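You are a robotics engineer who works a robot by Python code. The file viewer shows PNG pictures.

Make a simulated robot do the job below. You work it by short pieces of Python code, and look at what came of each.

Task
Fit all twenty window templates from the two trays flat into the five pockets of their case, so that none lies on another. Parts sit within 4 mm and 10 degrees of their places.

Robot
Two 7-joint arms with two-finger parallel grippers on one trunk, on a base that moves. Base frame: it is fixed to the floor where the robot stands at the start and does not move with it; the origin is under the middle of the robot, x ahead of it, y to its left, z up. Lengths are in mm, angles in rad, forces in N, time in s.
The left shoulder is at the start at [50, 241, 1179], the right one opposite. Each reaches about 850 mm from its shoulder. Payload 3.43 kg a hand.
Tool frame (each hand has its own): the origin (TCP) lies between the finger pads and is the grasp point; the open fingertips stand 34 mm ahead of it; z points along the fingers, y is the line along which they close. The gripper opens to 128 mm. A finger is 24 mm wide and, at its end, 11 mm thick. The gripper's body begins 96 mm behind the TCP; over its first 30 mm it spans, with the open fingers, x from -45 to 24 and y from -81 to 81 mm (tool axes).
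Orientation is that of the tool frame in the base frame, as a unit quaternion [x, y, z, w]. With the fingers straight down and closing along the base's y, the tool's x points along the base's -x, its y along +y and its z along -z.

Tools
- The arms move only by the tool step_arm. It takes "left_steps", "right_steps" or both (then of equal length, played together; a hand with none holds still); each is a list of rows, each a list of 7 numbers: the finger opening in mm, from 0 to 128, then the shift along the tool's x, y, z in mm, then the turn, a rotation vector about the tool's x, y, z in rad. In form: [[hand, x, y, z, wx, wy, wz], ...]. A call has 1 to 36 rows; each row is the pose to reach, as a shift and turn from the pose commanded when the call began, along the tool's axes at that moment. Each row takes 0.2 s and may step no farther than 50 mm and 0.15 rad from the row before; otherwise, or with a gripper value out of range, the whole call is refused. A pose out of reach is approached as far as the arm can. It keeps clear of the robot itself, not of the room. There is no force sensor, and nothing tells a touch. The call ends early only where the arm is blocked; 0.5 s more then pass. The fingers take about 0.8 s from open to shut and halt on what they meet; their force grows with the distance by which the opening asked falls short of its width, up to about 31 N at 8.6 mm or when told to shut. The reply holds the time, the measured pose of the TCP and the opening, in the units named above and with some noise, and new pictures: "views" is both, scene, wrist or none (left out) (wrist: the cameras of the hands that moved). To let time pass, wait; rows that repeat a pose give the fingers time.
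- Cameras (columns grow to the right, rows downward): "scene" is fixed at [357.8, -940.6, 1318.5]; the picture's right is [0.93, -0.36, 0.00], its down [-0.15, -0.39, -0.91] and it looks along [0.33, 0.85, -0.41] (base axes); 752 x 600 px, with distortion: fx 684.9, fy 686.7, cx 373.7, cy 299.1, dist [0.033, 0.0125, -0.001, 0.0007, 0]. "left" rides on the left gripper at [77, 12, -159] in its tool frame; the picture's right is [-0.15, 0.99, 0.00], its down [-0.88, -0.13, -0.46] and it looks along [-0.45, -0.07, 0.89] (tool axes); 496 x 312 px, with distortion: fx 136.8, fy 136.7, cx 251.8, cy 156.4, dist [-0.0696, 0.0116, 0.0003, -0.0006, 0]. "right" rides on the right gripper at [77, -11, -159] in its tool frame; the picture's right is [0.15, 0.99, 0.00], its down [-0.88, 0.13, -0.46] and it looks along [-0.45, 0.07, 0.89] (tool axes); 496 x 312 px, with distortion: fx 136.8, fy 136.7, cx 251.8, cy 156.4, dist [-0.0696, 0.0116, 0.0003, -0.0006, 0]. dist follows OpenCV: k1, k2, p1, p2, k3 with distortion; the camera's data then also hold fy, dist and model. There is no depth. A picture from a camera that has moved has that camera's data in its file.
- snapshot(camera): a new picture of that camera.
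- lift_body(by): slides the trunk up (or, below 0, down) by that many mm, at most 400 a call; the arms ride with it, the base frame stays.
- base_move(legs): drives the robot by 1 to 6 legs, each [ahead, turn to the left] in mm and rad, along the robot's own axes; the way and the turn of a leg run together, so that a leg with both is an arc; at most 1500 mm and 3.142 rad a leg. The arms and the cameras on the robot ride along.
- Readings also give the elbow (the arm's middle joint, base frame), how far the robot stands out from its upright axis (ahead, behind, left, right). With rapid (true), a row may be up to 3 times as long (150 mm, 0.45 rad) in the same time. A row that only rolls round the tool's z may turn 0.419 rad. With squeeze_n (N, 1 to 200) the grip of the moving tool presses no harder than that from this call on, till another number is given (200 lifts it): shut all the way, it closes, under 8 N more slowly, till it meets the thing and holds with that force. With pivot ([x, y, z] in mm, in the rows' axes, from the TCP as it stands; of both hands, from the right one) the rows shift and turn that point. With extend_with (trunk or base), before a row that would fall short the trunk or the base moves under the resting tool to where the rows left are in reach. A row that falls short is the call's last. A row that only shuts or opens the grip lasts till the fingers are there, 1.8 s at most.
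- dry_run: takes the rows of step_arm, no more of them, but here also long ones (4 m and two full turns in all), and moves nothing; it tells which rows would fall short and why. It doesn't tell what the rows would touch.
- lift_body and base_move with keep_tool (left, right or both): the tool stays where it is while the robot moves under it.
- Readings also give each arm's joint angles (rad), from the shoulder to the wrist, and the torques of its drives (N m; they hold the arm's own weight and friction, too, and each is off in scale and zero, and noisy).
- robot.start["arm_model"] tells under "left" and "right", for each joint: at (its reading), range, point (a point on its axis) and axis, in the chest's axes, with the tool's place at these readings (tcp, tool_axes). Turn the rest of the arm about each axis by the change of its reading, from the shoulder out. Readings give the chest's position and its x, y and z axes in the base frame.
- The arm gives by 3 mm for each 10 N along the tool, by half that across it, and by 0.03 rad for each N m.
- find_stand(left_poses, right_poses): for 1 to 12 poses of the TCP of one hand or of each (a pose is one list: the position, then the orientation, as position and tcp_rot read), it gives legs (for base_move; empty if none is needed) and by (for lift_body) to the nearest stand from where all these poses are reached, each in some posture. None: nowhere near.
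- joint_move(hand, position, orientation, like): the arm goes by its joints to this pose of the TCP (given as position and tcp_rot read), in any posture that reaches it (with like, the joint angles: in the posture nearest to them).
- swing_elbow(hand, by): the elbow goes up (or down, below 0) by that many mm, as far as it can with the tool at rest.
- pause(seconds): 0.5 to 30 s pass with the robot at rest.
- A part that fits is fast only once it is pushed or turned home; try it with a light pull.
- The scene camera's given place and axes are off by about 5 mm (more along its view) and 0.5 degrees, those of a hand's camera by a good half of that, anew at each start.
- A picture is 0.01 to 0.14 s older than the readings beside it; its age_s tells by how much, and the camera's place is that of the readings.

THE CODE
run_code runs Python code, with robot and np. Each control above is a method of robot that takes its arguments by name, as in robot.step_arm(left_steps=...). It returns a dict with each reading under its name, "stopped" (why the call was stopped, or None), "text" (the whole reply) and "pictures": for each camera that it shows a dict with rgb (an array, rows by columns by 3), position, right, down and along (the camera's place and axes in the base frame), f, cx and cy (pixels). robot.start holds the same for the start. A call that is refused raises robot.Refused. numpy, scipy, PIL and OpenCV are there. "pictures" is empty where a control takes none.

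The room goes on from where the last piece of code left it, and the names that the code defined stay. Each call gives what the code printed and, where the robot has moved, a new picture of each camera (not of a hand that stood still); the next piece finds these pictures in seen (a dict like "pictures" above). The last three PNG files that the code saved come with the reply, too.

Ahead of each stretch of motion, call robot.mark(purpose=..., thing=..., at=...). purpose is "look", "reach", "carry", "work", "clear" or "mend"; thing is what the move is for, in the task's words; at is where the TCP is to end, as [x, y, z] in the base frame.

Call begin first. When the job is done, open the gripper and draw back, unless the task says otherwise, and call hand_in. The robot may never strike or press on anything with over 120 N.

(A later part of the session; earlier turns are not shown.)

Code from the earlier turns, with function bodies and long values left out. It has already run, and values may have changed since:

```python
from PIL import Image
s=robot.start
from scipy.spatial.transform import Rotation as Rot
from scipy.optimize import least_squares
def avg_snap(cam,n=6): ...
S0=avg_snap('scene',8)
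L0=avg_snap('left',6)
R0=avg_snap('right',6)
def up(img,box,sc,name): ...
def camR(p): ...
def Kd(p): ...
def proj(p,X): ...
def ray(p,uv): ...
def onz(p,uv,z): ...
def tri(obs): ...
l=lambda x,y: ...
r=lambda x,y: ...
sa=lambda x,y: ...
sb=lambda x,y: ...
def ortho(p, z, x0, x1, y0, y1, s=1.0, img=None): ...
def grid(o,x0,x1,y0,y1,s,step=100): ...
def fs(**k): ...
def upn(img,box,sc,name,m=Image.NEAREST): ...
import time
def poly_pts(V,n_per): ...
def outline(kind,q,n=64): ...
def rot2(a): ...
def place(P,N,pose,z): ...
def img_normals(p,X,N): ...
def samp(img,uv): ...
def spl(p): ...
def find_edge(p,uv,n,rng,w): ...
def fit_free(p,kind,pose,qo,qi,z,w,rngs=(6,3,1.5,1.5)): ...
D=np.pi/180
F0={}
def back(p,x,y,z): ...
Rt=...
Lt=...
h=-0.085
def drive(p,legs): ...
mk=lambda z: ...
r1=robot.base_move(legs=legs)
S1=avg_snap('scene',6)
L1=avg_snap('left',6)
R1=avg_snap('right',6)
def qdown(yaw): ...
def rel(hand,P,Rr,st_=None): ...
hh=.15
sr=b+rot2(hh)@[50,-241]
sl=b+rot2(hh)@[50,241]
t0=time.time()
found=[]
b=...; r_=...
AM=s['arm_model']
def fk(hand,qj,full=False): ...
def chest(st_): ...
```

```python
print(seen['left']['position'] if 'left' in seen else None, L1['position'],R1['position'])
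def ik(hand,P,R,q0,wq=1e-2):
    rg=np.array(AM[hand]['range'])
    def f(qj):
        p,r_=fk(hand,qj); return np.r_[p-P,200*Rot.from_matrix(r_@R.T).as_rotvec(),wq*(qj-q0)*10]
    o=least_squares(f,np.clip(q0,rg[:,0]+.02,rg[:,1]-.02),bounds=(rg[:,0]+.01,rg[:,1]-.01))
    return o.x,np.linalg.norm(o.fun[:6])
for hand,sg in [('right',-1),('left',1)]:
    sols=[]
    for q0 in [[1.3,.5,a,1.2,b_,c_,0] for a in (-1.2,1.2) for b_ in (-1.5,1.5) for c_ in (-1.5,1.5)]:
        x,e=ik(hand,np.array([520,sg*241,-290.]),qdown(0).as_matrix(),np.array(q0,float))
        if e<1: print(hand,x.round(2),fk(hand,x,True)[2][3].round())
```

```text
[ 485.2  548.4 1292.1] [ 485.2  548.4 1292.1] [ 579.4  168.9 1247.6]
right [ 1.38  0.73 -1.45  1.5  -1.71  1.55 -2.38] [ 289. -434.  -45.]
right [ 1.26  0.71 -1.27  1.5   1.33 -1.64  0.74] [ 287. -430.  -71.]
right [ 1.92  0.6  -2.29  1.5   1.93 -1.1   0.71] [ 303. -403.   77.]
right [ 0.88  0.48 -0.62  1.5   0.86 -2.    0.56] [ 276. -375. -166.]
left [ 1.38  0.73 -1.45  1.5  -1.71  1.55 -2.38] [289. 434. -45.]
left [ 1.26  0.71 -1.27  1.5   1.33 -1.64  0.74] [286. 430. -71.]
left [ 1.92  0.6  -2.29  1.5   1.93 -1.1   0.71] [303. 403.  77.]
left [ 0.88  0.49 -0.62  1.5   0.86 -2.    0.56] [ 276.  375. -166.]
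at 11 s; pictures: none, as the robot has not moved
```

```python
src = r'''
import numpy as np, cv2
from scipy.spatial.transform import Rotation as Rot
def polygon(kind,q):
    if kind=='circle':
        t=np.arange(72)*2*np.pi/72; return np.c_[np.cos(t),np.sin(t)]*q[0]
    if kind=='oval':   # a,b, d: inward offset d of the ellipse (a+d,b+d)
        d=q[2] if len(q)>2 else 0; a,b=q[0]+d,q[1]+d
        t=np.arange(72)*2*np.pi/72; P=np.c_[a*np.cos(t),b*np.sin(t)]; N=np.c_[b*np.cos(t),a*np.sin(t)]
        return P-d*N/np.linalg.norm(N,axis=1)[:,None]
    if kind=='hex':
        t=np.arange(6)*np.pi/3; V=np.c_[np.cos(t),np.sin(t)]*q[0]/np.cos(np.pi/6)
    if kind=='oct':
        a,b,c=q; V=np.array([[a,-b+c],[a,b-c],[a-c,b],[-a+c,b],[-a,b-c],[-a,-b+c],[-a+c,-b],[a-c,-b]])
    if kind=='rect':
        a,b=q; V=np.array([[a,-b],[a,b],[-a,b],[-a,-b]])
    if kind=='arch':
        a,b=q; t=np.linspace(-np.pi/2,np.pi/2,37)
        V=np.array([[a-b,b],[-a,b],[-a,-b],[a-b,-b]]); s=np.arange(6)/6
        E=np.vstack([V[i]+(V[i+1]-V[i])*s[:,None] for i in range(3)])[1:]
        return np.vstack([np.c_[np.cos(t),np.sin(t)]*b+[a-b,0],E])
    n=16 if kind=='rect' else 4; s=np.arange(n)/n
    return np.vstack([V[i]+(V[(i+1)%len(V)]-V[i])*s[:,None] for i in range(len(V))])
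def offs(kind,q,d):   # move the outline inward by d
    if kind in('circle','hex'): return [q[0]-d]
    if kind=='oval': return [q[0]-d,q[1]-d,(q[2] if len(q)>2 else 0)+d]
    if kind=='oct': return [q[0]-d,q[1]-d,q[2]-d*(2-2**.5)]
    return [q[0]-d,q[1]-d]
class Cam:
    def __init__(s,p,corr=None):
        R=np.array([p['right'],p['down'],p['along']],float); u,_,vt=np.linalg.svd(R); R=u@vt; C=np.array(p['position'],float)
        if corr is not None:
            C=C+R.T@corr[:3]; R=Rot.from_rotvec(corr[3:6]).as_matrix().T@R
        s.R,s.C,s.p=R,C,p
    def proj(s,X):
        p=s.p; c=(np.asarray(X,float)-s.C)@s.R.T; z=np.maximum(c[...,2],1)
        x=c[...,0]/z; y=c[...,1]/z; k1,k2,p1,p2,k3=p['dist']
        r2=x*x+y*y; rc=np.minimum(r2,9); f=1+k1*rc+k2*rc*rc
        return np.stack([p['f']*(x*f+2*p1*x*y+p2*(r2+2*x*x))+p['cx'],p['fy']*(y*f+p1*(r2+2*y*y)+2*p2*x*y)+p['cy']],-1)
    def ray(s,uv):
        p=s.p; K=np.array([[p['f'],0,p['cx']],[0,p['fy'],p['cy']],[0,0,1.]]); uv=np.asarray(uv,float)
        n=cv2.undistortPointsIter(uv.reshape(-1,1,2),K,np.array(p['dist'],float),None,None,(3,100,1e-9)).reshape(-1,2)
        v=np.c_[n,np.ones(len(n))]@s.R; v/=np.linalg.norm(v,axis=1)[:,None]; return v.reshape(uv.shape[:-1]+(3,))
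    def onz(s,uv,z):
        v=s.ray(uv); return s.C+v*((z-s.C[2])/v[...,2])[...,None]
def world(o,V,dz=0.):
    R=o.get('R')
    Rz=np.array([[np.cos(o['a']),-np.sin(o['a']),0],[np.sin(o['a']),np.cos(o['a']),0],[0,0,1]])
    if R is not None: Rz=R@Rz
    return np.c_[V,np.full(len(V),dz)]@Rz.T+o['p']
NB=8
# objects: dict(kind,out,inn,p,a,t) prisms (p = middle of the top face) or pocket=True (hole of depth t). Drawn in layers.
def labels(cam,objs,roi,ss):
    x0,y0,w,h=roi; L=np.zeros((h*ss,w*ss),np.uint8)
    def px(X): return np.round(np.clip(((cam.proj(X)-[x0,y0]+.5)*ss-.5),-2e4,2e4)*16).astype(np.int32)
    def sides(Lx,o,V,sg,base):
        T=world(o,V); Bm=world(o,V,-o['t']); pt,pb=px(T),px(Bm)
        E=np.roll(T,-1,0)-T; N=sg*np.cross(E,T[0]-Bm[0]); N/=np.linalg.norm(N,axis=1)[:,None]
        vis=((cam.C-T)*N).sum(1)>0; bn=np.round(np.arctan2(N[:,1],N[:,0])/(2*np.pi)*NB).astype(int)%NB
        n=len(V)
        for i in np.nonzero(vis)[0]:
            j=(i+1)%n; cv2.fillConvexPoly(Lx,np.array([pt[i],pt[j],pb[j],pb[i]]),int(base+1+bn[i]),8,4)
        return pt
    def top(pt,pi,base):
        cv2.fillPoly(L,[pt] if pi is None else [pt,pi],int(base),8,4)
    bs=[1+i*(NB+1) for i in range(len(objs))]
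    pk=[(o,b) for o,b in zip(objs,bs) if o.get('pocket')]
    Mk=None
    if pk:
        Mk=np.zeros_like(L)
        for o,b in pk:
            V=polygon(o['kind'],o['out']); pt=px(world(o,V)); top(pt,None,b); sides(L,o,V,-1,b); cv2.fillPoly(Mk,[pt],1,8,4)
    for lay in sorted(set(o.get('layer',0) for o in objs if not o.get('pocket'))):
        tops=[]; cur=[(o,b) for o,b in zip(objs,bs) if not o.get('pocket') and o.get('layer',0)==lay]
        for o,b in cur:
            pt=sides(L,o,polygon(o['kind'],o['out']),1,b); pi=None
            if o.get('inn') is not None: pi=sides(L,o,polygon(o['kind'],o['inn']),-1,b)
            tops.append((pt,pi,b))
        if Mk is not None and lay<=0:
            L[Mk==0]=0
            for o,b in cur:   # the bit that stands proud of the case
                if o.get('proud',0)>0: sides(L,dict(o,t=o['proud']),polygon(o['kind'],o['out']),1,b)
        for t in tops: top(*t)
    return L
_idx={}
def cover(cam,objs,roi,sig,ss=5):
    L=labels(cam,objs,roi,ss); x0,y0,w,h=roi; nl=1+len(objs)*(NB+1)
    if (w,h,ss) not in _idx:
        if len(_idx)>50: _idx.clear()
        _idx[w,h,ss]=((np.arange(h*ss)//ss)[:,None]*w+(np.arange(w*ss)//ss)[None,:]).astype(np.int32)
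    C=np.bincount((_idx[w,h,ss]*nl+L).ravel(),minlength=w*h*nl).reshape(h,w,nl).astype(np.float32)/ss**2
    return blur(C,sig)
def blur(A,sig):
    if sig<=0: return A
    o=cv2.GaussianBlur(np.ascontiguousarray(A,np.float32),(0,0),sig,borderType=cv2.BORDER_REPLICATE); return o.reshape(A.shape)
def groups(nobj):
    G=np.zeros((1+nobj*(NB+1),1+2*nobj),np.float32); G[0,0]=1
    for i in range(nobj):
        b=1+i*(NB+1); G[b,1+2*i]=1; G[b+1:b+1+NB,2+2*i]=1
    return G
def colours(C,I,Wt,nobj,loc=4.,it=4,bright=None):
    h,w,nl=C.shape; G=groups(nobj); A=C@G; w1=Wt.ravel()
    X=A.reshape(-1,A.shape[-1]).astype(float); Y=I.reshape(-1,3)
    Hh=(X*w1[:,None]).T@X; g=(X*w1[:,None]).T@Y
    for i in range(nobj):   # sides are a dark version of the top
        v=np.zeros(len(Hh)); v[2+2*i]=1; v[1+2*i]=-.45; Hh+=1.5*np.outer(v,v)
    c=np.linalg.solve(Hh+1e-3*np.eye(len(Hh)),g)
    Xl=C.reshape(-1,nl).astype(float); cl=G@c; r=Y-Xl@cl
    cl=cl+np.linalg.solve((Xl*w1[:,None]).T@Xl+3*np.eye(nl),(Xl*w1[:,None]).T@r)
    cl=cl.astype(np.float32); big=[0]+[1+i*(NB+1) for i in range(nobj)]
    dev=np.zeros((len(big),h,w,3),np.float32)
    if loc>0:
        r=(I-C@cl).astype(np.float32); al=[C[...,b] for b in big]
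        pw=[Wt*np.clip((a-.6)/.35,0,1) for a in al]; den=[blur(q*a*a,loc)+.02 for q,a in zip(pw,al)]
        for _ in range(it):
            for k in range(len(big)):
                d=blur((pw[k]*al[k])[...,None]*r,loc)/den[k][...,None]; dev[k]+=d; r-=al[k][...,None]*d
    return cl,dev,big
def synth(C,col):
    cl,dev,big=col; return C@cl+np.einsum('hwk,khwc->hwc',C[...,big],dev)
def fit(p,cam,make,x0,steps,mask=None,free=None,sigs=(1.5,1.,.5,.5,.5,.5),margin=6,prior=None,loc=4.,ss=5,band=3):
    """make(x)->objects. free: indices of objects whose edges are used."""
    x=np.array(x0,float); img=np.asarray(p['rgb'],np.float32); Hh,Ww=img.shape[:2]; s0=sigs[-1]
    for sig in sigs:
        objs=make(x); fr=range(len(objs)) if free is None else free
        uv=np.vstack([cam.proj(world(objs[i],polygon(objs[i]['kind'],objs[i]['out']),dz)) for i in fr for dz in (0,-objs[i]['t'])])
        a=np.maximum(np.floor(uv.min(0))-margin,0).astype(int); b=np.minimum(np.ceil(uv.max(0))+margin,[Ww,Hh]).astype(int)
        if (b-a).min()<8: return None
        roi=(a[0],a[1],b[0]-a[0],b[1]-a[1]); I=img[a[1]:b[1],a[0]:b[0]]
        ex=np.sqrt(max(sig**2-s0**2,0)); I=blur(I,ex) if ex>0 else I
        C=cover(cam,objs,roi,sig,ss); A=C@groups(len(objs))
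        E=np.zeros(I.shape[:2],np.uint8); k3=np.ones((3,3),np.uint8)
        for i in fr:
            for m in (A[...,1+2*i],A[...,1+2*i]+A[...,2+2*i]): E|=cv2.morphologyEx((m>.5).astype(np.uint8),cv2.MORPH_GRADIENT,k3)
        nb=int(band+2*ex); Wt=cv2.dilate(E,cv2.getStructuringElement(cv2.MORPH_ELLIPSE,(2*nb-1,2*nb-1))).astype(np.float32)
        if mask is not None:
            m=mask[a[1]:b[1],a[0]:b[0]].astype(np.uint8)
            if ex>0: m=cv2.dilate(m,k3)
            Wt*=1-m
        if Wt.sum()<20: return None
        W0=Wt
        for rep in range(2):
            col=colours(C,I,Wt,len(objs),loc if ex==0 else 0); r=I-synth(C,col); e=np.linalg.norm(r,axis=-1)
            sc=max(2.5*np.median(e[W0>0]),18 if ex==0 else 30); Wt=(W0/(1+(e/sc)**2)).astype(np.float32)
        J=[]
        for k in range(len(x)):
            d=np.zeros(len(x)); d[k]=steps[k]
            J.append(((synth(cover(cam,make(x+d),roi,sig,ss)-cover(cam,make(x-d),roi,sig,ss),col))/(2*steps[k]))[W0>0].ravel())
        J=np.array(J,float).T; w=np.repeat(Wt[W0>0],3); rr=r[W0>0].ravel()
        var=(w*rr*rr).sum()/w.sum()*6
        Hs=(J*w[:,None]).T@J/var; g=(J*w[:,None]).T@rr/var
        P=np.diag(1/np.array(prior,float)**2) if prior is not None else np.diag(1/(20*np.array(steps))**2)
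        dx=np.linalg.solve(Hs+P,g+P@(np.array(x0)-x)); x=x+dx*1.15
    return dict(x=x,dx=dx,H=Hs,sd=np.sqrt(np.diag(np.linalg.inv(Hs+P))),rms=np.sqrt(var/6),I=I,M=I-r,W=Wt,roi=roi,n=W0.sum())
def show(res,sc=5):
    I,M,W=res['I'],res['M'],res['W']
    o=np.hstack([I,M,128+2*(I-M)*(W>0)[...,None]]); return cv2.resize(np.clip(o,0,255).astype(np.uint8),None,fx=sc,fy=sc,interpolation=cv2.INTER_NEAREST)
def stack(ims,name,cols=1):
    from PIL import Image
    w=max(i.shape[1] for i in ims); rows=[]
    for k in range(0,len(ims),cols):
        hh=max(i.shape[0] for i in ims[k:k+cols]); row=np.zeros((hh,w*cols,3),np.uint8)
        for j,i in enumerate(ims[k:k+cols]): row[:i.shape[0],j*w:j*w+i.shape[1]]=i
        rows.append(row)
    Image.fromarray(np.vstack(rows)).save(name)
'''
open('vis.py','w').write(src); exec(src)
F0[('yellow','circle')]=np.array([731,-127,0,19.]); F0[('teal','circle')]=np.array([810,-178,0,44,33.])
camS=Cam(S0); ims=[]; t0=time.time(); G0={}
for k,x in F0.items():
    kind=k[1]; no={'circle':1,'hex':1,'oval':2,'arch':2,'oct':3}[kind]; lev=['cream','teal','orange','yellow'].index(k[0])
    def make(y):
        out=list(y[5:5+no])+([lev*12.8] if kind=='oval' else [])
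        return [dict(kind=kind,out=out,inn=None if lev==3 else offs(kind,out,y[4]),p=np.r_[y[:2],849],a=y[2],t=y[3])]
    res=fit(S0,camS,make,np.r_[x[:3],7.5,11.5,x[3:3+no]],[.4,.4,.01,.5,.3]+[.3]*no,sigs=(1.5,1,.5,.5,.5,.5,.5)); G0[k]=res['x']
    print(k,res['x'].round(2),res['sd'].round(2),round(res['rms'],1)); ims.append(show(res,2))
stack(ims,'a.png',2); print(time.time()-t0)
```

```text
('yellow', 'oval') [ 5.2101e+02 -1.2100e+02  3.0000e-02  7.7100e+00  1.1500e+01  2.3410e+01
  1.2850e+01] [0.05 0.05 0.   0.07 6.   0.06 0.06] 6.6
('teal', 'oval') [ 617.4  -157.38   -1.05    7.62   11.67   49.     38.43] [0.02 0.03 0.   0.03 0.04 0.03 0.03] 4.8
('yellow', 'circle') [ 7.3186e+02 -1.2544e+02  2.0000e-02  7.7800e+00  1.1500e+01  2.0080e+01] [0.06 0.06 0.   0.08 6.   0.04] 7.2
('teal', 'circle') [ 8.1082e+02 -1.7675e+02  1.0000e-02  7.6600e+00  1.1590e+01  4.5300e+01] [0.03 0.04 0.   0.03 0.05 0.03] 4.5
('cream', 'arch') [ 596.37 -310.39   -1.29    9.62   11.5    57.71   52.07] [0.01 0.01 0.   0.07 0.02 0.02 0.02] 6.5
('cream', 'oct') [ 768.36 -304.57    1.27    8.52   11.37   61.18   50.95   28.11] [0.02 0.02 0.   0.08 0.02 0.02 0.02 0.04] 6.6
('orange', 'oct') [ 5.2686e+02 -4.3477e+02 -3.0000e-02  7.3600e+00  1.0830e+01  3.5120e+01
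  2.5120e+01  1.2890e+01] [0.01 0.01 0.   0.05 0.02 0.02 0.02 0.03] 4.6
('orange', 'arch') [ 622.87 -446.43    2.06    7.5    11.85   32.53   26.74] [0.01 0.02 0.   0.05 0.02 0.02 0.02] 5.0
('teal', 'hex') [ 7.3041e+02 -4.3314e+02  1.1000e-01  7.5200e+00  1.0910e+01  4.1510e+01] [0.02 0.02 0.   0.03 0.03 0.02] 3.2
('yellow', 'hex') [ 8.2264e+02 -4.7406e+02  4.5000e-01  6.8000e+00  1.1500e+01  1.6330e+01] [0.04 0.03 0.   0.1  6.   0.02] 5.2
3.50437593460083
at 11 s; pictures: a.png
```

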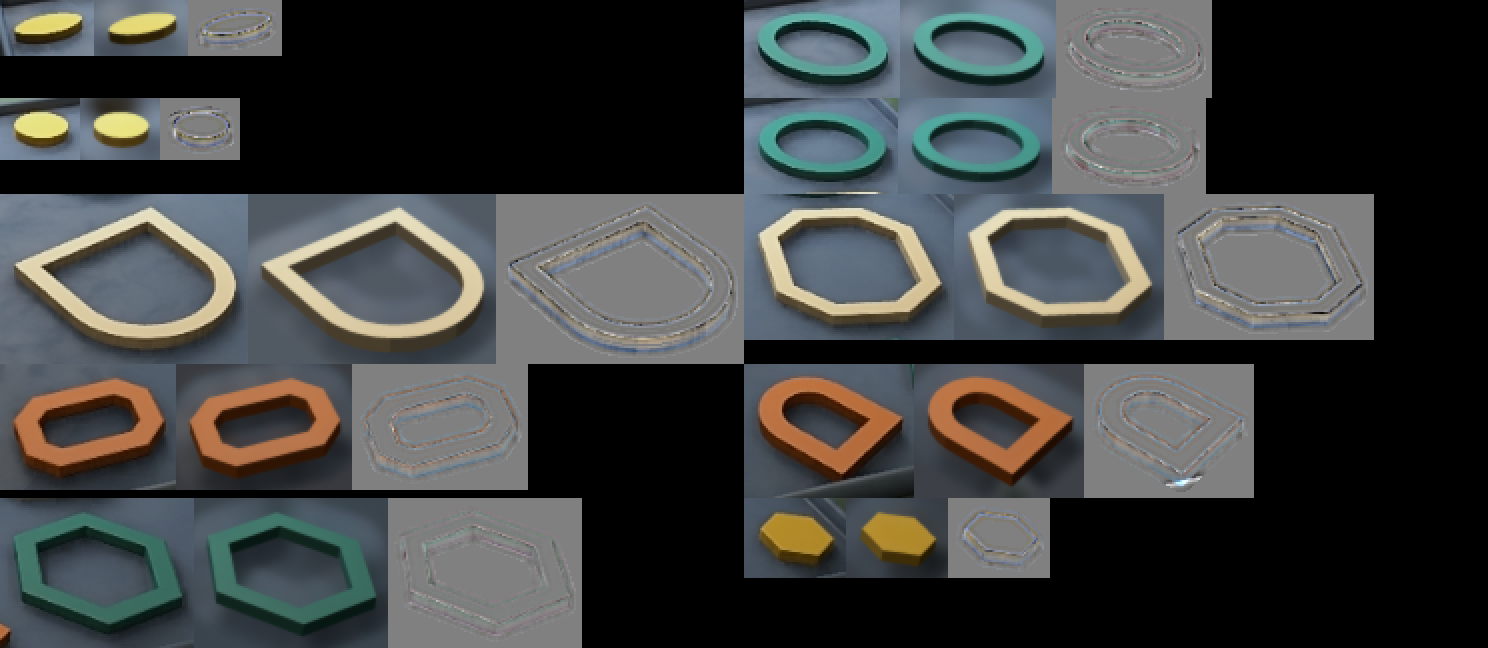

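```python
np.set_printoptions(suppress=True,linewidth=200)
def nominal_mount(hand):
    sg=1 if hand=='left' else -1
    return dict(position=np.array([77,12. if hand=='left' else -11.5,-159.]),right=[-.146*sg,.9893,0],down=[-.8806,-.1303*sg,-.4555],along=[-.4508,-.0657*sg,.8902],**{k:L0[k] for k in ['f','fy','cx','cy','dist']})
MT={k:nominal_mount(k) for k in ['left','right']}
def draw_f(p,hand,w,box=(110,115,390,230),sc=5,corr=None):
    c=Cam(MT[hand],corr); im=cv2.resize(np.clip(p['rgb'],0,255).astype(np.uint8)[box[1]:box[3],box[0]:box[2]],None,fx=sc,fy=sc,interpolation=cv2.INTER_CUBIC)
    for sg in (-1,1):
        for x in (-12,12):
            for y in (0,11):
                P=np.array([[x,sg*(w/2+y),z] for z in np.linspace(-96,34,14)]); uv=(c.proj(P)-box[:2]+.5)*sc-.5
                for u in uv: cv2.circle(im,(int(round(u[0])),int(round(u[1]))),1,(255,0,0) if y==0 else (0,255,255),-1)
    return im
Image.fromarray(np.vstack([draw_f(R1,'right',128),draw_f(L0,'left',128)])).save('a.png')
up(S1['rgb'],(160,0,360,180),6,'b.png')
```

```text
at 11 s; pictures: a.png, b.png
```

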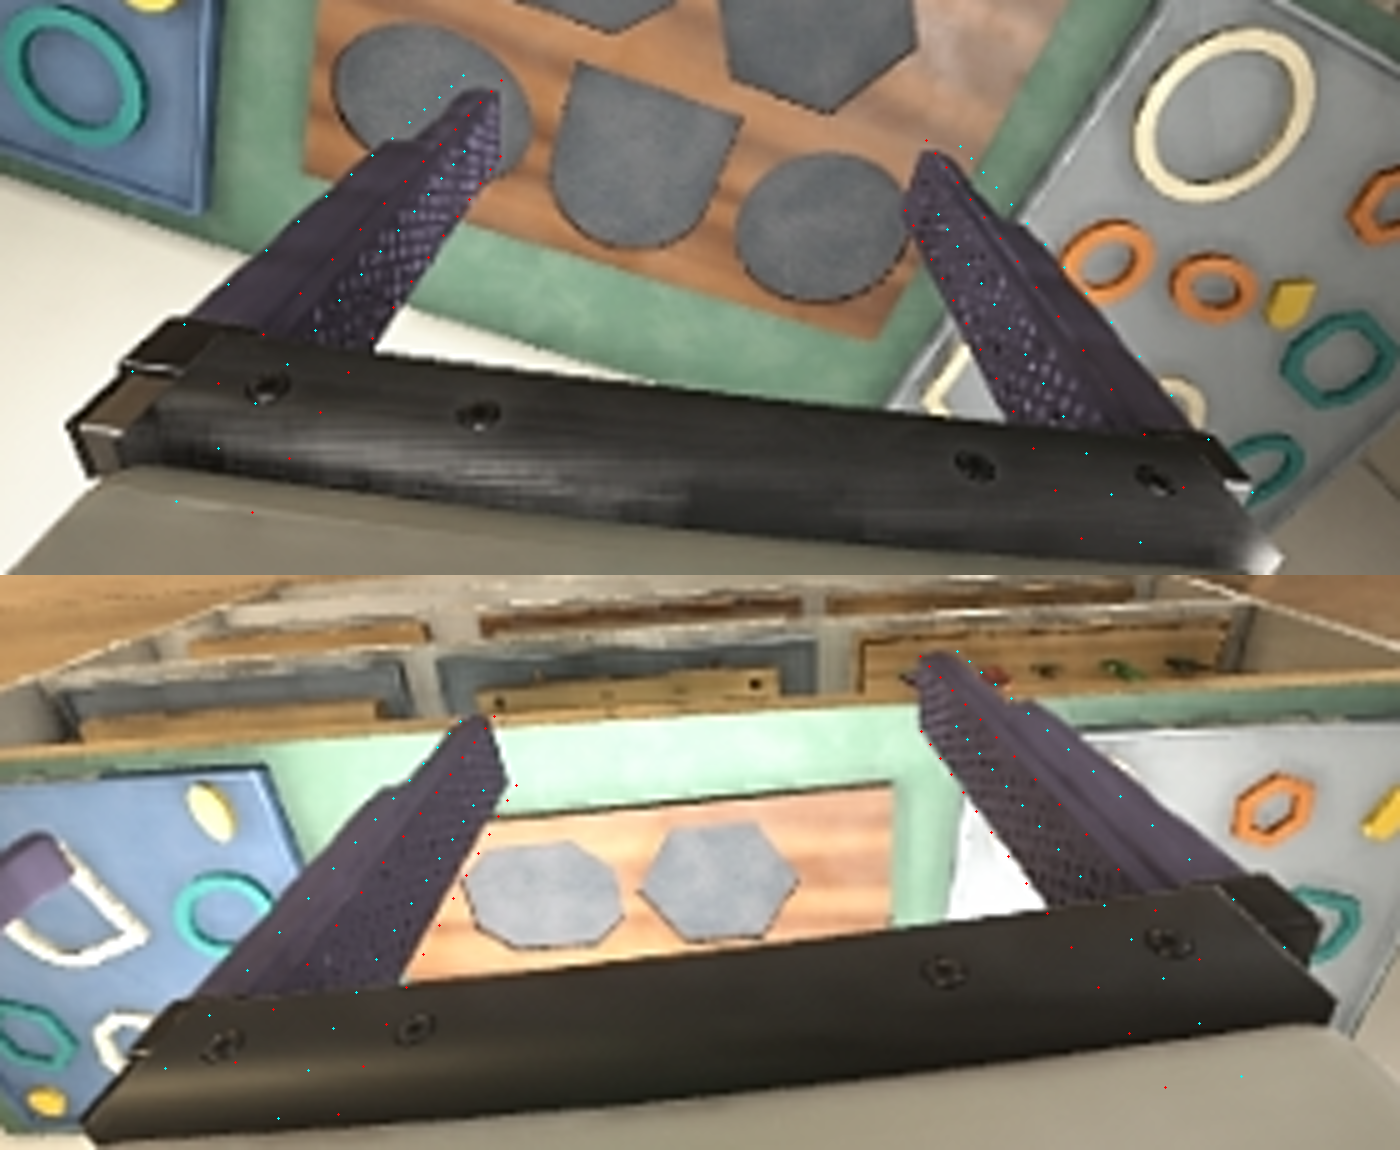

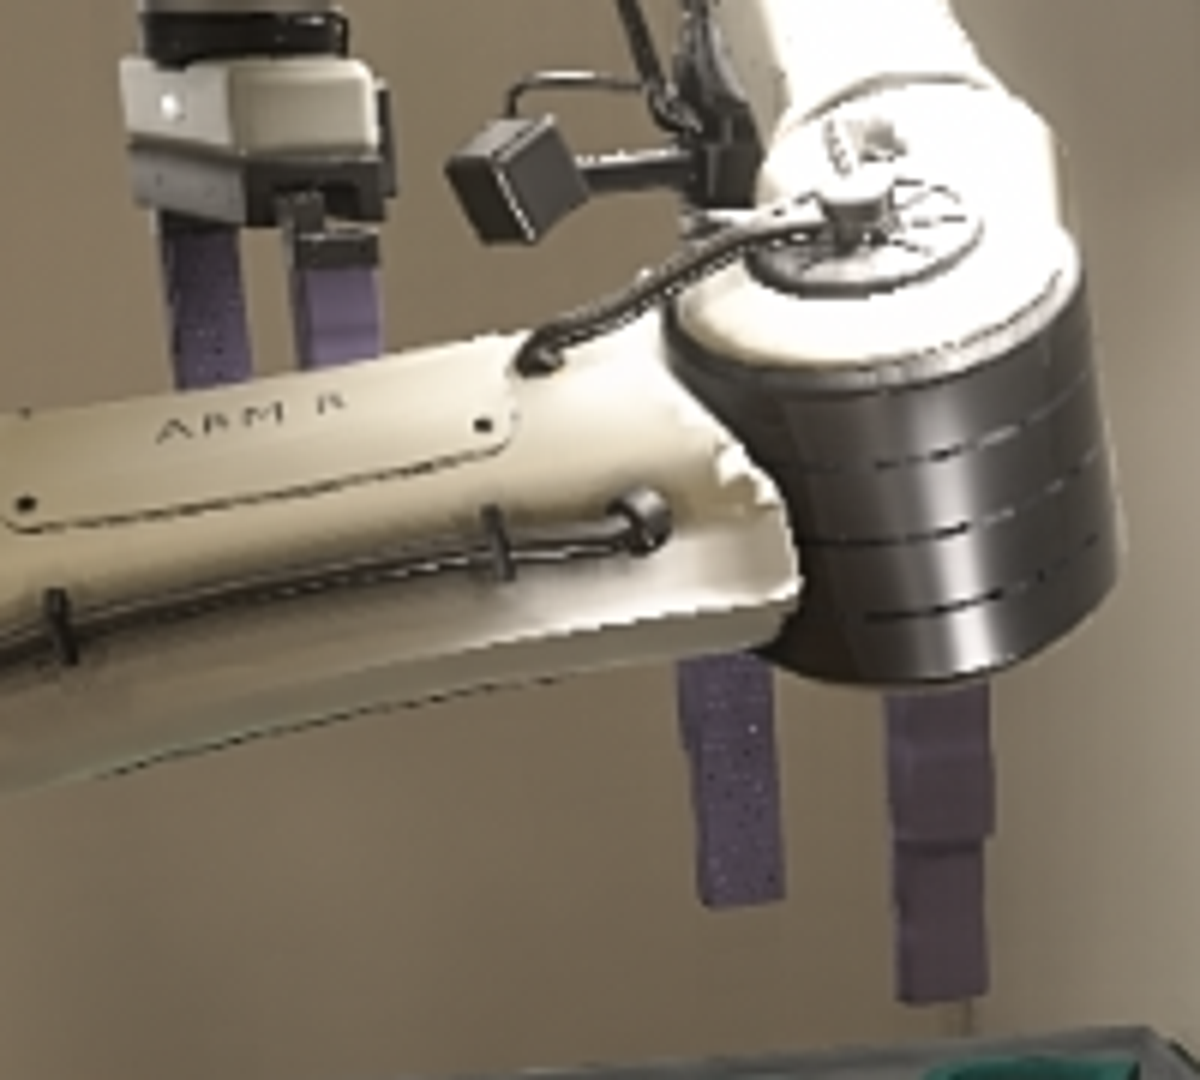

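```python
CORR={'scene':np.zeros(6),'left':np.zeros(6),'right':np.zeros(6)}
MCORR={'left':np.zeros(6),'right':np.zeros(6)}   # camera against the fingers
BODY={'left':[(0,312),(75,290),(124,226),(127,222),(145,198),(250,189),(363,174),(377,186),(380,206),(440,262),(440,312)],
      'right':[(80,312),(80,255),(122,202),(132,185),(143,177),(250,191),(353,200),(368,226),(410,280),(410,312)]}
def wmask(p,hand,w):
    c=Cam(MT[hand],MCORR[hand]); m=np.zeros((312,496),np.uint8)
    cv2.fillPoly(m,[np.array(BODY[hand],np.int32)],1)
    for sg in (-1,1):
        for (z0,z1,x1,y1) in [(-8,35,13,12),(-90,-3,15,18)]:
            P=np.array([[x,sg*(w/2+y),z] for x in (-x1,x1) for y in (-1,y1) for z in np.linspace(z0,z1,4)])
            cv2.fillConvexPoly(m,cv2.convexHull(np.round(c.proj(P)*16).astype(np.int32)),1,8,4)
    m=cv2.dilate(m,np.ones((3,3),np.uint8))
    return m|purple(p)
def purple(p):
    I=blur(p['rgb'],.8); pu=((I[...,0]>I[...,1]*1.07+2)&(I[...,2]>I[...,1]*1.1+2)&(I[...,1]<130)).astype(np.uint8)
    pu=cv2.morphologyEx(pu,cv2.MORPH_OPEN,np.ones((3,3),np.uint8))
    return cv2.dilate(pu,np.ones((5,5),np.uint8))
LEV=['cream','teal','orange','yellow']; KINDS=['circle','oval','hex','oct','arch']
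BASE={'circle':[58.],'oval':[61.6,51.1,0],'hex':[54.1],'oct':[61.1,50.9,28.1],'arch':[57.7,52.05]}
TH=7.4
OB={}
def newpart(col,kind,x,y,a,tray):
    out=offs(kind,BASE[kind],LEV.index(col)*12.7)
    OB[col,kind]=dict(kind=kind,out=out,inn=None if col=='yellow' else offs(kind,out,11.3),p=np.array([x,y,849.]),a=a,t=TH,grp=tray)
for k,x in G0.items():
    newpart(k[0],k[1],x[0]-6,x[1]-4,x[2],'R'); no={'circle':1,'hex':1,'oval':2,'arch':2,'oct':3}[k[1]]
    OB[k]['out'][:no]=list(x[5:5+no]); 
    if k[0]!='yellow': OB[k]['inn']=offs(k[1],OB[k]['out'],x[4])
for a in [('cream','circle',617,522,0),('orange','hex',632,685,-3*D),('yellow','oct',650,790,-28*D),('orange','circle',735,505,0),('orange','oval',731,596,80*D),
          ('yellow','arch',725,663,15*D),('teal','oct',760,745,65*D),('cream','hex',860,490,3*D),('cream','oval',874,622,5*D),('teal','arch',885,750,165*D)]: newpart(*a,'L')
for kind,x,y,a in [('hex',635,249,88*D),('oct',628,109,88*D),('circle',769,304,0),('arch',762,174,-2*D),('oval',756,43,88*D)]:
    OB['P',kind]=dict(kind=kind,out=offs(kind,BASE[kind],-1.3),p=np.array([x,y,848.]),a=a,t=5.,pocket=True,grp='C')
VIEWS=[]
def addview(name,p,cam,w=None):
    p={k:v for k,v in p.items() if k not in('all','spl')}; p['rgb']=np.asarray(p['rgb'],np.float32); p['name']=name; p['cam']=cam
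    p['mask']=wmask(p,cam,w) if cam!='scene' else purple(p)*0; p['obs']={}; VIEWS.append(p); return p
vS1=addview('S1',S1,'scene'); vR1=addview('R1',R1,'right',128); vL1=addview('L1',L1,'left',128); vR0=addview('R0',R0,'right',128); vL0=addview('L0',L0,'left',128)
def camof(p): return Cam(p,CORR[p['cam']])
def overlay(p,sc=3,keys=None,box=None):
    c=camof(p); I=np.clip(p['rgb'],0,255).copy(); I[p['mask']>0]*=.5
    im=cv2.resize(I.astype(np.uint8),None,fx=sc,fy=sc,interpolation=cv2.INTER_CUBIC)
    for k,o in OB.items():
        if keys is not None and k not in keys: continue
        for q_ in (o['out'],o.get('inn')):
            if q_ is None: continue
            uv=(c.proj(world(o,polygon(o['kind'],q_)))+.5)*sc-.5
            if np.abs(uv).max()<5000: cv2.polylines(im,[np.round(uv*16).astype(np.int32)],True,(255,0,0),1,cv2.LINE_AA,4)
    return im if box is None else im[box[1]*sc:box[3]*sc,box[0]*sc:box[2]*sc]
Image.fromarray(overlay(vR1)).save('a.png');Image.fromarray(overlay(vL1)).save('b.png');Image.fromarray(overlay(vS1,4,box=(190,160,460,340))).save('c.png')
```

```text
at 11 s; pictures: a.png, b.png, c.png
```

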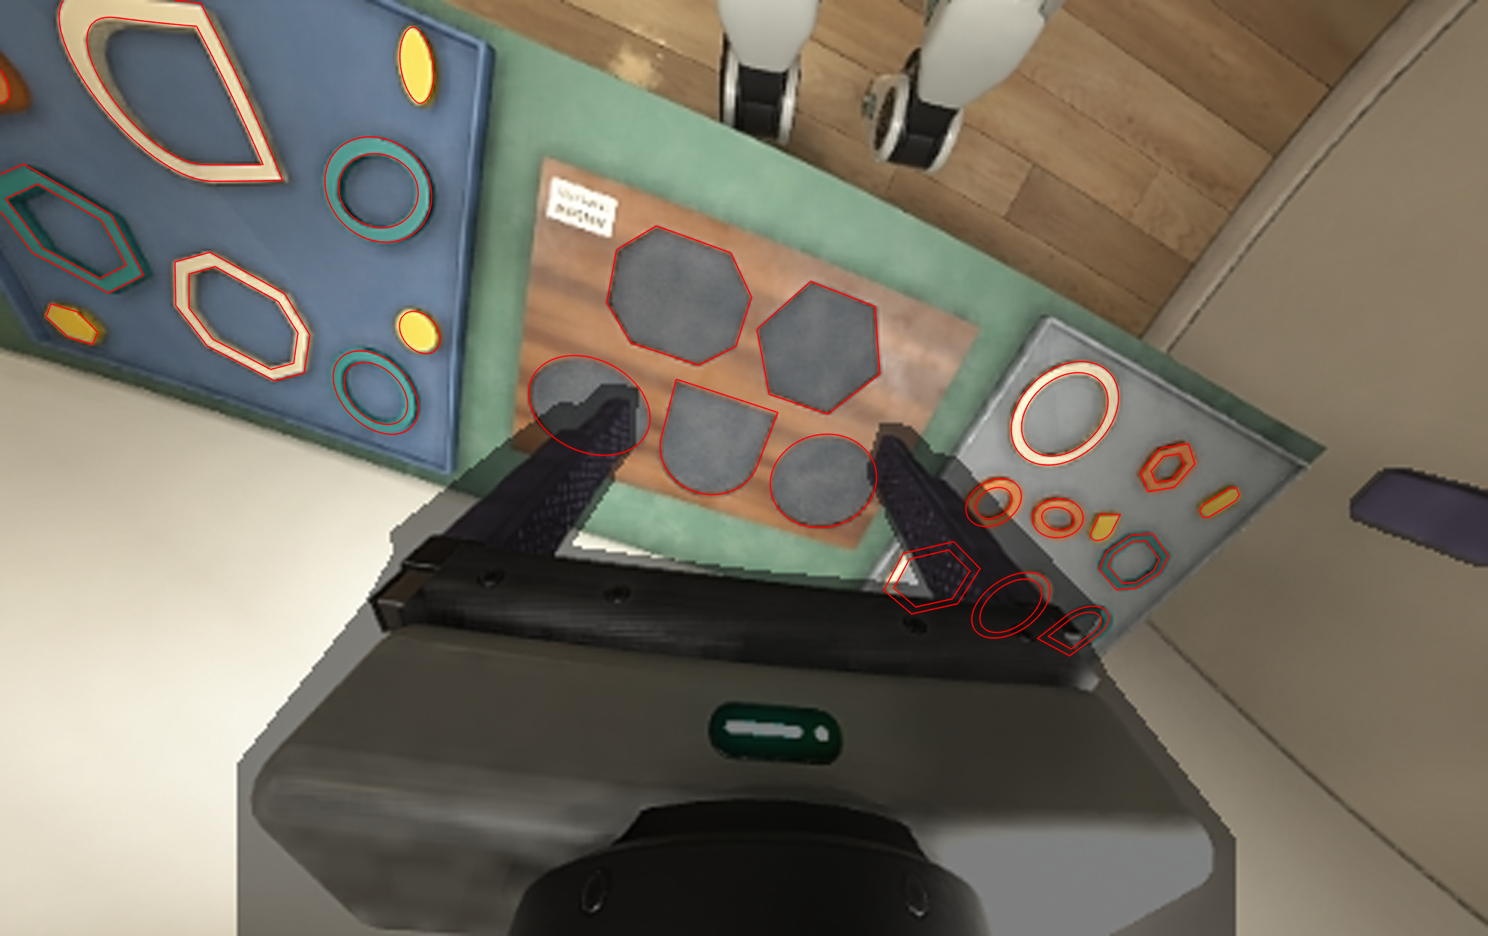

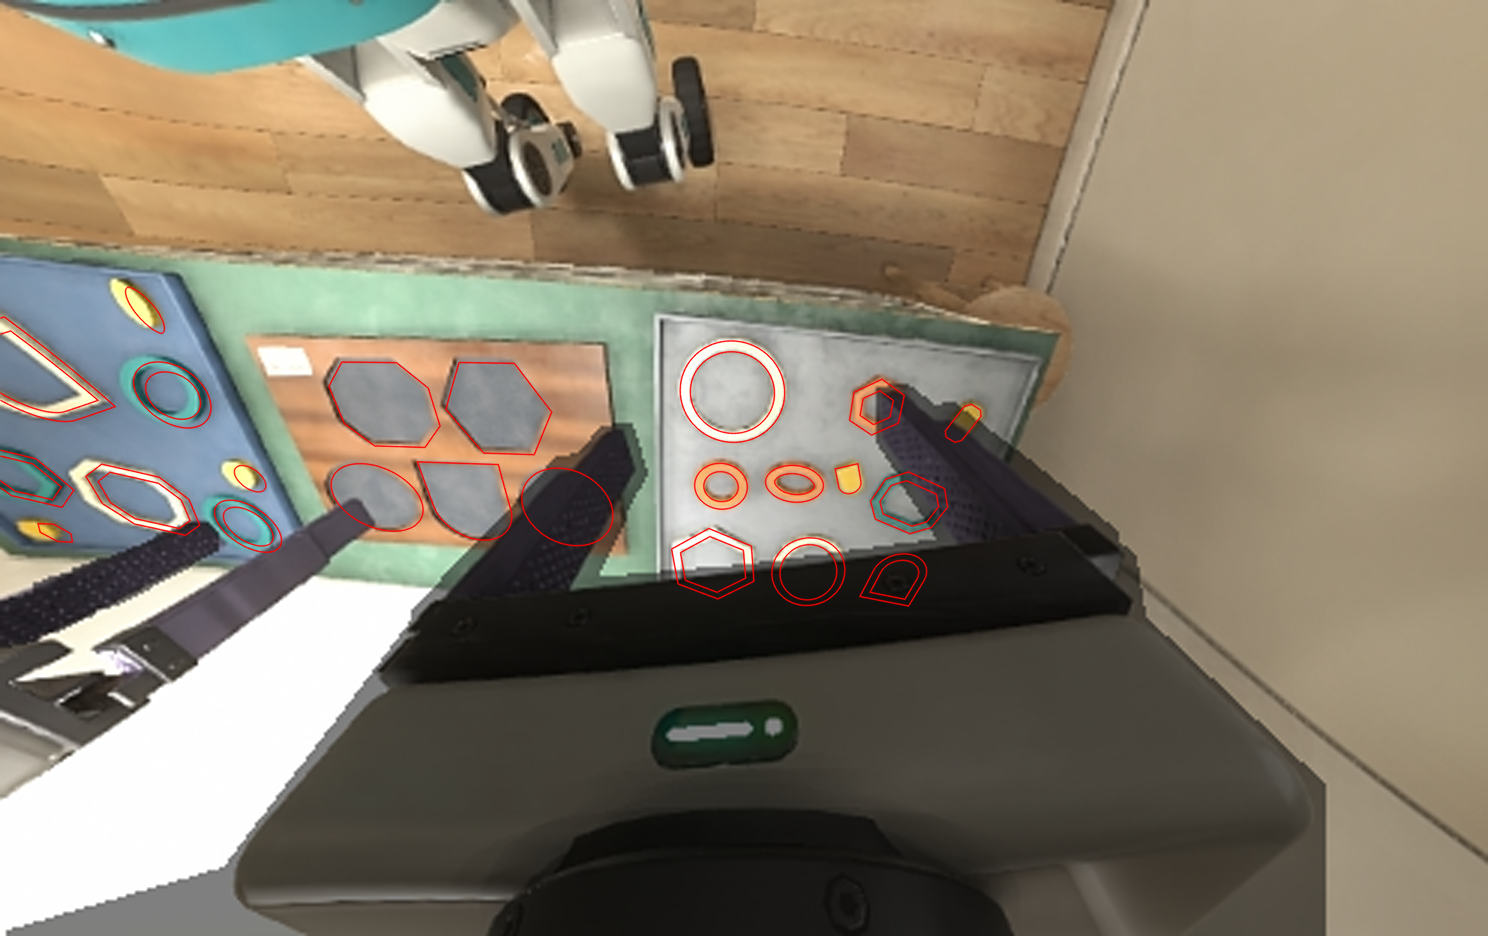

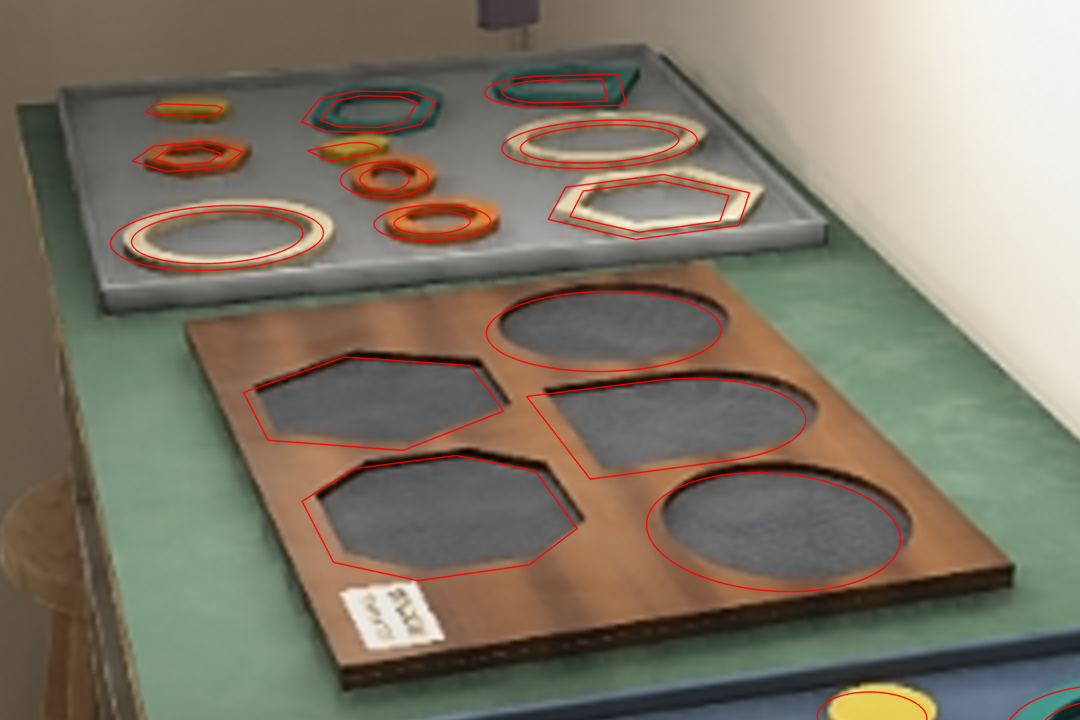

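```python
def visible(p,o,c=None):
    c=c or camof(p); X=world(o,polygon(o['kind'],o['out'])); cc=(X-c.C)@c.R.T
    if (cc[:,2]<20).any() or (np.hypot(cc[:,0],cc[:,1])/cc[:,2]).max()>2.4: return 0
    uv=np.round(c.proj(X)).astype(int); Hh,Ww=p['mask'].shape
    ins=(uv[:,0]>1)&(uv[:,0]<Ww-2)&(uv[:,1]>1)&(uv[:,1]<Hh-2)
    ok=np.zeros(len(uv),bool); ok[ins]=p['mask'][uv[ins,1],uv[ins,0]]==0
    return ok.mean()
def pxscale(c,P):
    J=np.array([c.proj(P+d)-c.proj(P) for d in np.eye(3)[:2]*.5]).T*2; return J
def measure(p,k,shift=(0,0),sigs=(1.5,1,.55,.55,.55),pri=8,others=()):
    c=camof(p); o=OB[k]; J=pxscale(c,o['p']); stp=.3/np.linalg.norm(J,axis=0); rad=np.mean(o['out'][:2])
    make=lambda y:[dict(o,p=np.r_[y[:2],o['p'][2]],a=y[2])]+list(others)
    res=fit(p,c,make,np.r_[o['p'][:2]+shift,o['a']],[stp[0],stp[1],stp.mean()/rad],mask=p['mask'],sigs=sigs,prior=[pri,pri,.001 if o['kind']=='circle' else .3],free=[0])
    if res is None: return None
    x=res['x']; cov=np.linalg.inv(res['H']+np.diag([1e-3,1e-3,1e6 if o['kind']=='circle' else 1.]))
    P=np.r_[x[:2],o['p'][2]]
    res['obs']=dict(uv=c.proj(P),Li=np.linalg.inv(np.linalg.cholesky(J@cov[:2,:2]@J.T+.1**2*np.eye(2))),a=x[2],sa=np.hypot(np.sqrt(cov[2,2]),.15*stp.mean()/rad))
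    return res
def observe(p,keys=None,minvis=.6,use_prev=True,**kw):
    out={}; c=camof(p)
    for k in (keys if keys is not None else p.get('keys',list(OB))):
        if visible(p,OB[k],c)<minvis: p['obs'].pop(k,None); continue
        sh=(0,0)
        if use_prev and k in p['obs']: sh=(c.onz(p['obs'][k]['uv'],OB[k]['p'][2])-OB[k]['p'])[:2]
        r_=measure(p,k,sh,**kw)
        if r_ is not None: p['obs'][k]=r_['obs']; out[k]=r_
    return out
ZG={'R':849.,'L':849.,'C':848.}
from scipy.sparse import lil_matrix
def bundle(vs=(.3,.0007),verbose=True,extra=None):
    keys=[k for k in OB if any(k in p['obs'] for p in VIEWS)]; cams=['scene','left','right']; gs=['R','L','C']
    wv=[p for p in VIEWS if p['cam']!='scene' and p['obs']]
    x0=np.r_[np.concatenate([CORR[c] for c in cams]),[ZG[g] for g in gs],np.concatenate([OB[k]['p'][:2] for k in keys]),np.zeros(6*len(wv))]
    ki={k:i for i,k in enumerate(keys)}; n0=21+2*len(keys)
    pre=[]
    for p in VIEWS:
        ks=[k for k in p['obs'] if k in ki]
        if ks: pre.append((p,ks,np.array([ki[k] for k in ks]),np.array([p['obs'][k]['uv'] for k in ks]),np.array([p['obs'][k]['Li'] for k in ks]),[i for i,w_ in enumerate(wv) if w_ is p]))
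    gi=np.array([gs.index(OB[k]['grp']) for k in keys]); dzs=np.array([OB[k].get('dz',0) for k in keys])
    def f(x,det=False):
        P=np.c_[x[21:n0].reshape(-1,2),x[18:21][gi]+dzs]; r=[]; dd={}
        for p,ks,ii,uv,Li,wi in pre:
            j=cams.index(p['cam']); co=x[6*j:6*j+6]+(x[n0+6*wi[0]:n0+6*wi[0]+6] if wi else 0)
            e=Cam(p,co).proj(P[ii])-uv; r.append(np.einsum('nij,nj->ni',Li,e).ravel()); dd[p['name']]=dict(zip(ks,e))
        if det: return dd
        r=np.concatenate(r); r=np.sign(r)*np.sqrt(2*4*(np.sqrt(1+r*r/4)-1))
        pr=[x[:6]/[5,5,8,.009,.009,.009],x[6:12]/[3,3,4,.005,.005,.005],x[12:18]/[3,3,4,.005,.005,.005],x[n0:]/np.tile([vs[0]]*3+[vs[1]]*3,len(wv)),[(x[18]-x[19])/.3]]
        if extra is not None: pr.append(extra(x))
        return np.concatenate([r]+pr)
    o=least_squares(f,x0,x_scale='jac'); x=o.x; sd=np.sqrt(np.diag(np.linalg.inv(o.jac.T@o.jac)))
    for j,c in enumerate(cams): CORR[c]=x[6*j:6*j+6].copy()
    for j,g in enumerate(gs): ZG[g]=x[18+j]
    for k,ob in OB.items():
        ob['p']=np.r_[x[21+2*ki[k]:23+2*ki[k]] if k in ki else ob['p'][:2],ZG[ob['grp']]+ob.get('dz',0)]
        aa=[(p['obs'][k]['a'],p['obs'][k]['sa']) for p in VIEWS if k in p['obs']]
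        if aa and ob['kind']!='circle': aa=np.array(aa); ob['a']=np.average(aa[:,0],weights=aa[:,1]**-2)
    dd=f(x,True)
    if verbose:
        for j,c in enumerate(cams): print(c,CORR[c][:3].round(2),(CORR[c][3:]*1e3).round(1),'sd',sd[6*j:6*j+3].round(2),(sd[6*j+3:6*j+6]*1e3).round(1))
        print({g:round(v,2) for g,v in ZG.items()},sd[18:21].round(2),'cost',round(o.cost,1),'n',len(o.fun)-len(x))
        for i,p in enumerate(wv): p['adj']=x[n0+6*i:n0+6*i+6]
        for n_,d in list(dd.items())[-(verbose if verbose is not True else 99):]:
            e=np.array(list(d.values())); print(n_,len(e),'med px',np.median(np.linalg.norm(e,axis=1)).round(2),[(k,v.round(1).tolist()) for k,v in d.items() if np.linalg.norm(v)>.6])
    return dd
t0=time.time()
observe(vR1,sigs=(2,1.5,1,1,.55,.55,.55),minvis=.7); observe(vR0,sigs=(2,1.5,1,1,.55,.55,.55),minvis=.7)
for k in G0: vS1['obs'][k]=dict(uv=camS.proj(np.r_[G0[k][:2],849]),Li=np.eye(2)*8,a=G0[k][2],sa=.003)
for p in (vL1,vL0): observe(p,[k for k in OB if OB[k]['grp']!='R'],sigs=(2,1.5,1,1,.55,.55,.55),minvis=.7)
bundle(); print(time.time()-t0)
Image.fromarray(overlay(vR0,4,box=(90,80,480,250))).save('a.png');Image.fromarray(overlay(vL1,4,box=(0,70,380,220))).save('b.png');Image.fromarray(overlay(vS1,4,box=(190,160,460,340))).save('c.png')
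```

```text
scene [-2.42 -0.81 -7.79] [-4.7 -1.6  6.1] sd [3.1  2.64 3.4 ] [1.3 1.9 1.2]
left [0.35 2.02 3.35] [-1.4  5.  -1.7] sd [1.95 2.21 2.51] [3.6 1.6 1.5]
right [ 1.38 -0.78 -0.78] [-1.6 -3.   2.2] sd [2.13 2.1  2.55] [1.6 1.1 1.5]
{'R': np.float64(848.79), 'L': np.float64(848.69), 'C': np.float64(849.58)} [2.58 2.58 2.72] cost 12.6 n 52
S1 10 med px 0.07 []
R1 18 med px 0.04 []
L1 7 med px 0.04 []
R0 12 med px 0.06 []
L0 3 med px 0.09 []
5.97824239730835
at 11 s; pictures: a.png, b.png, c.png
```

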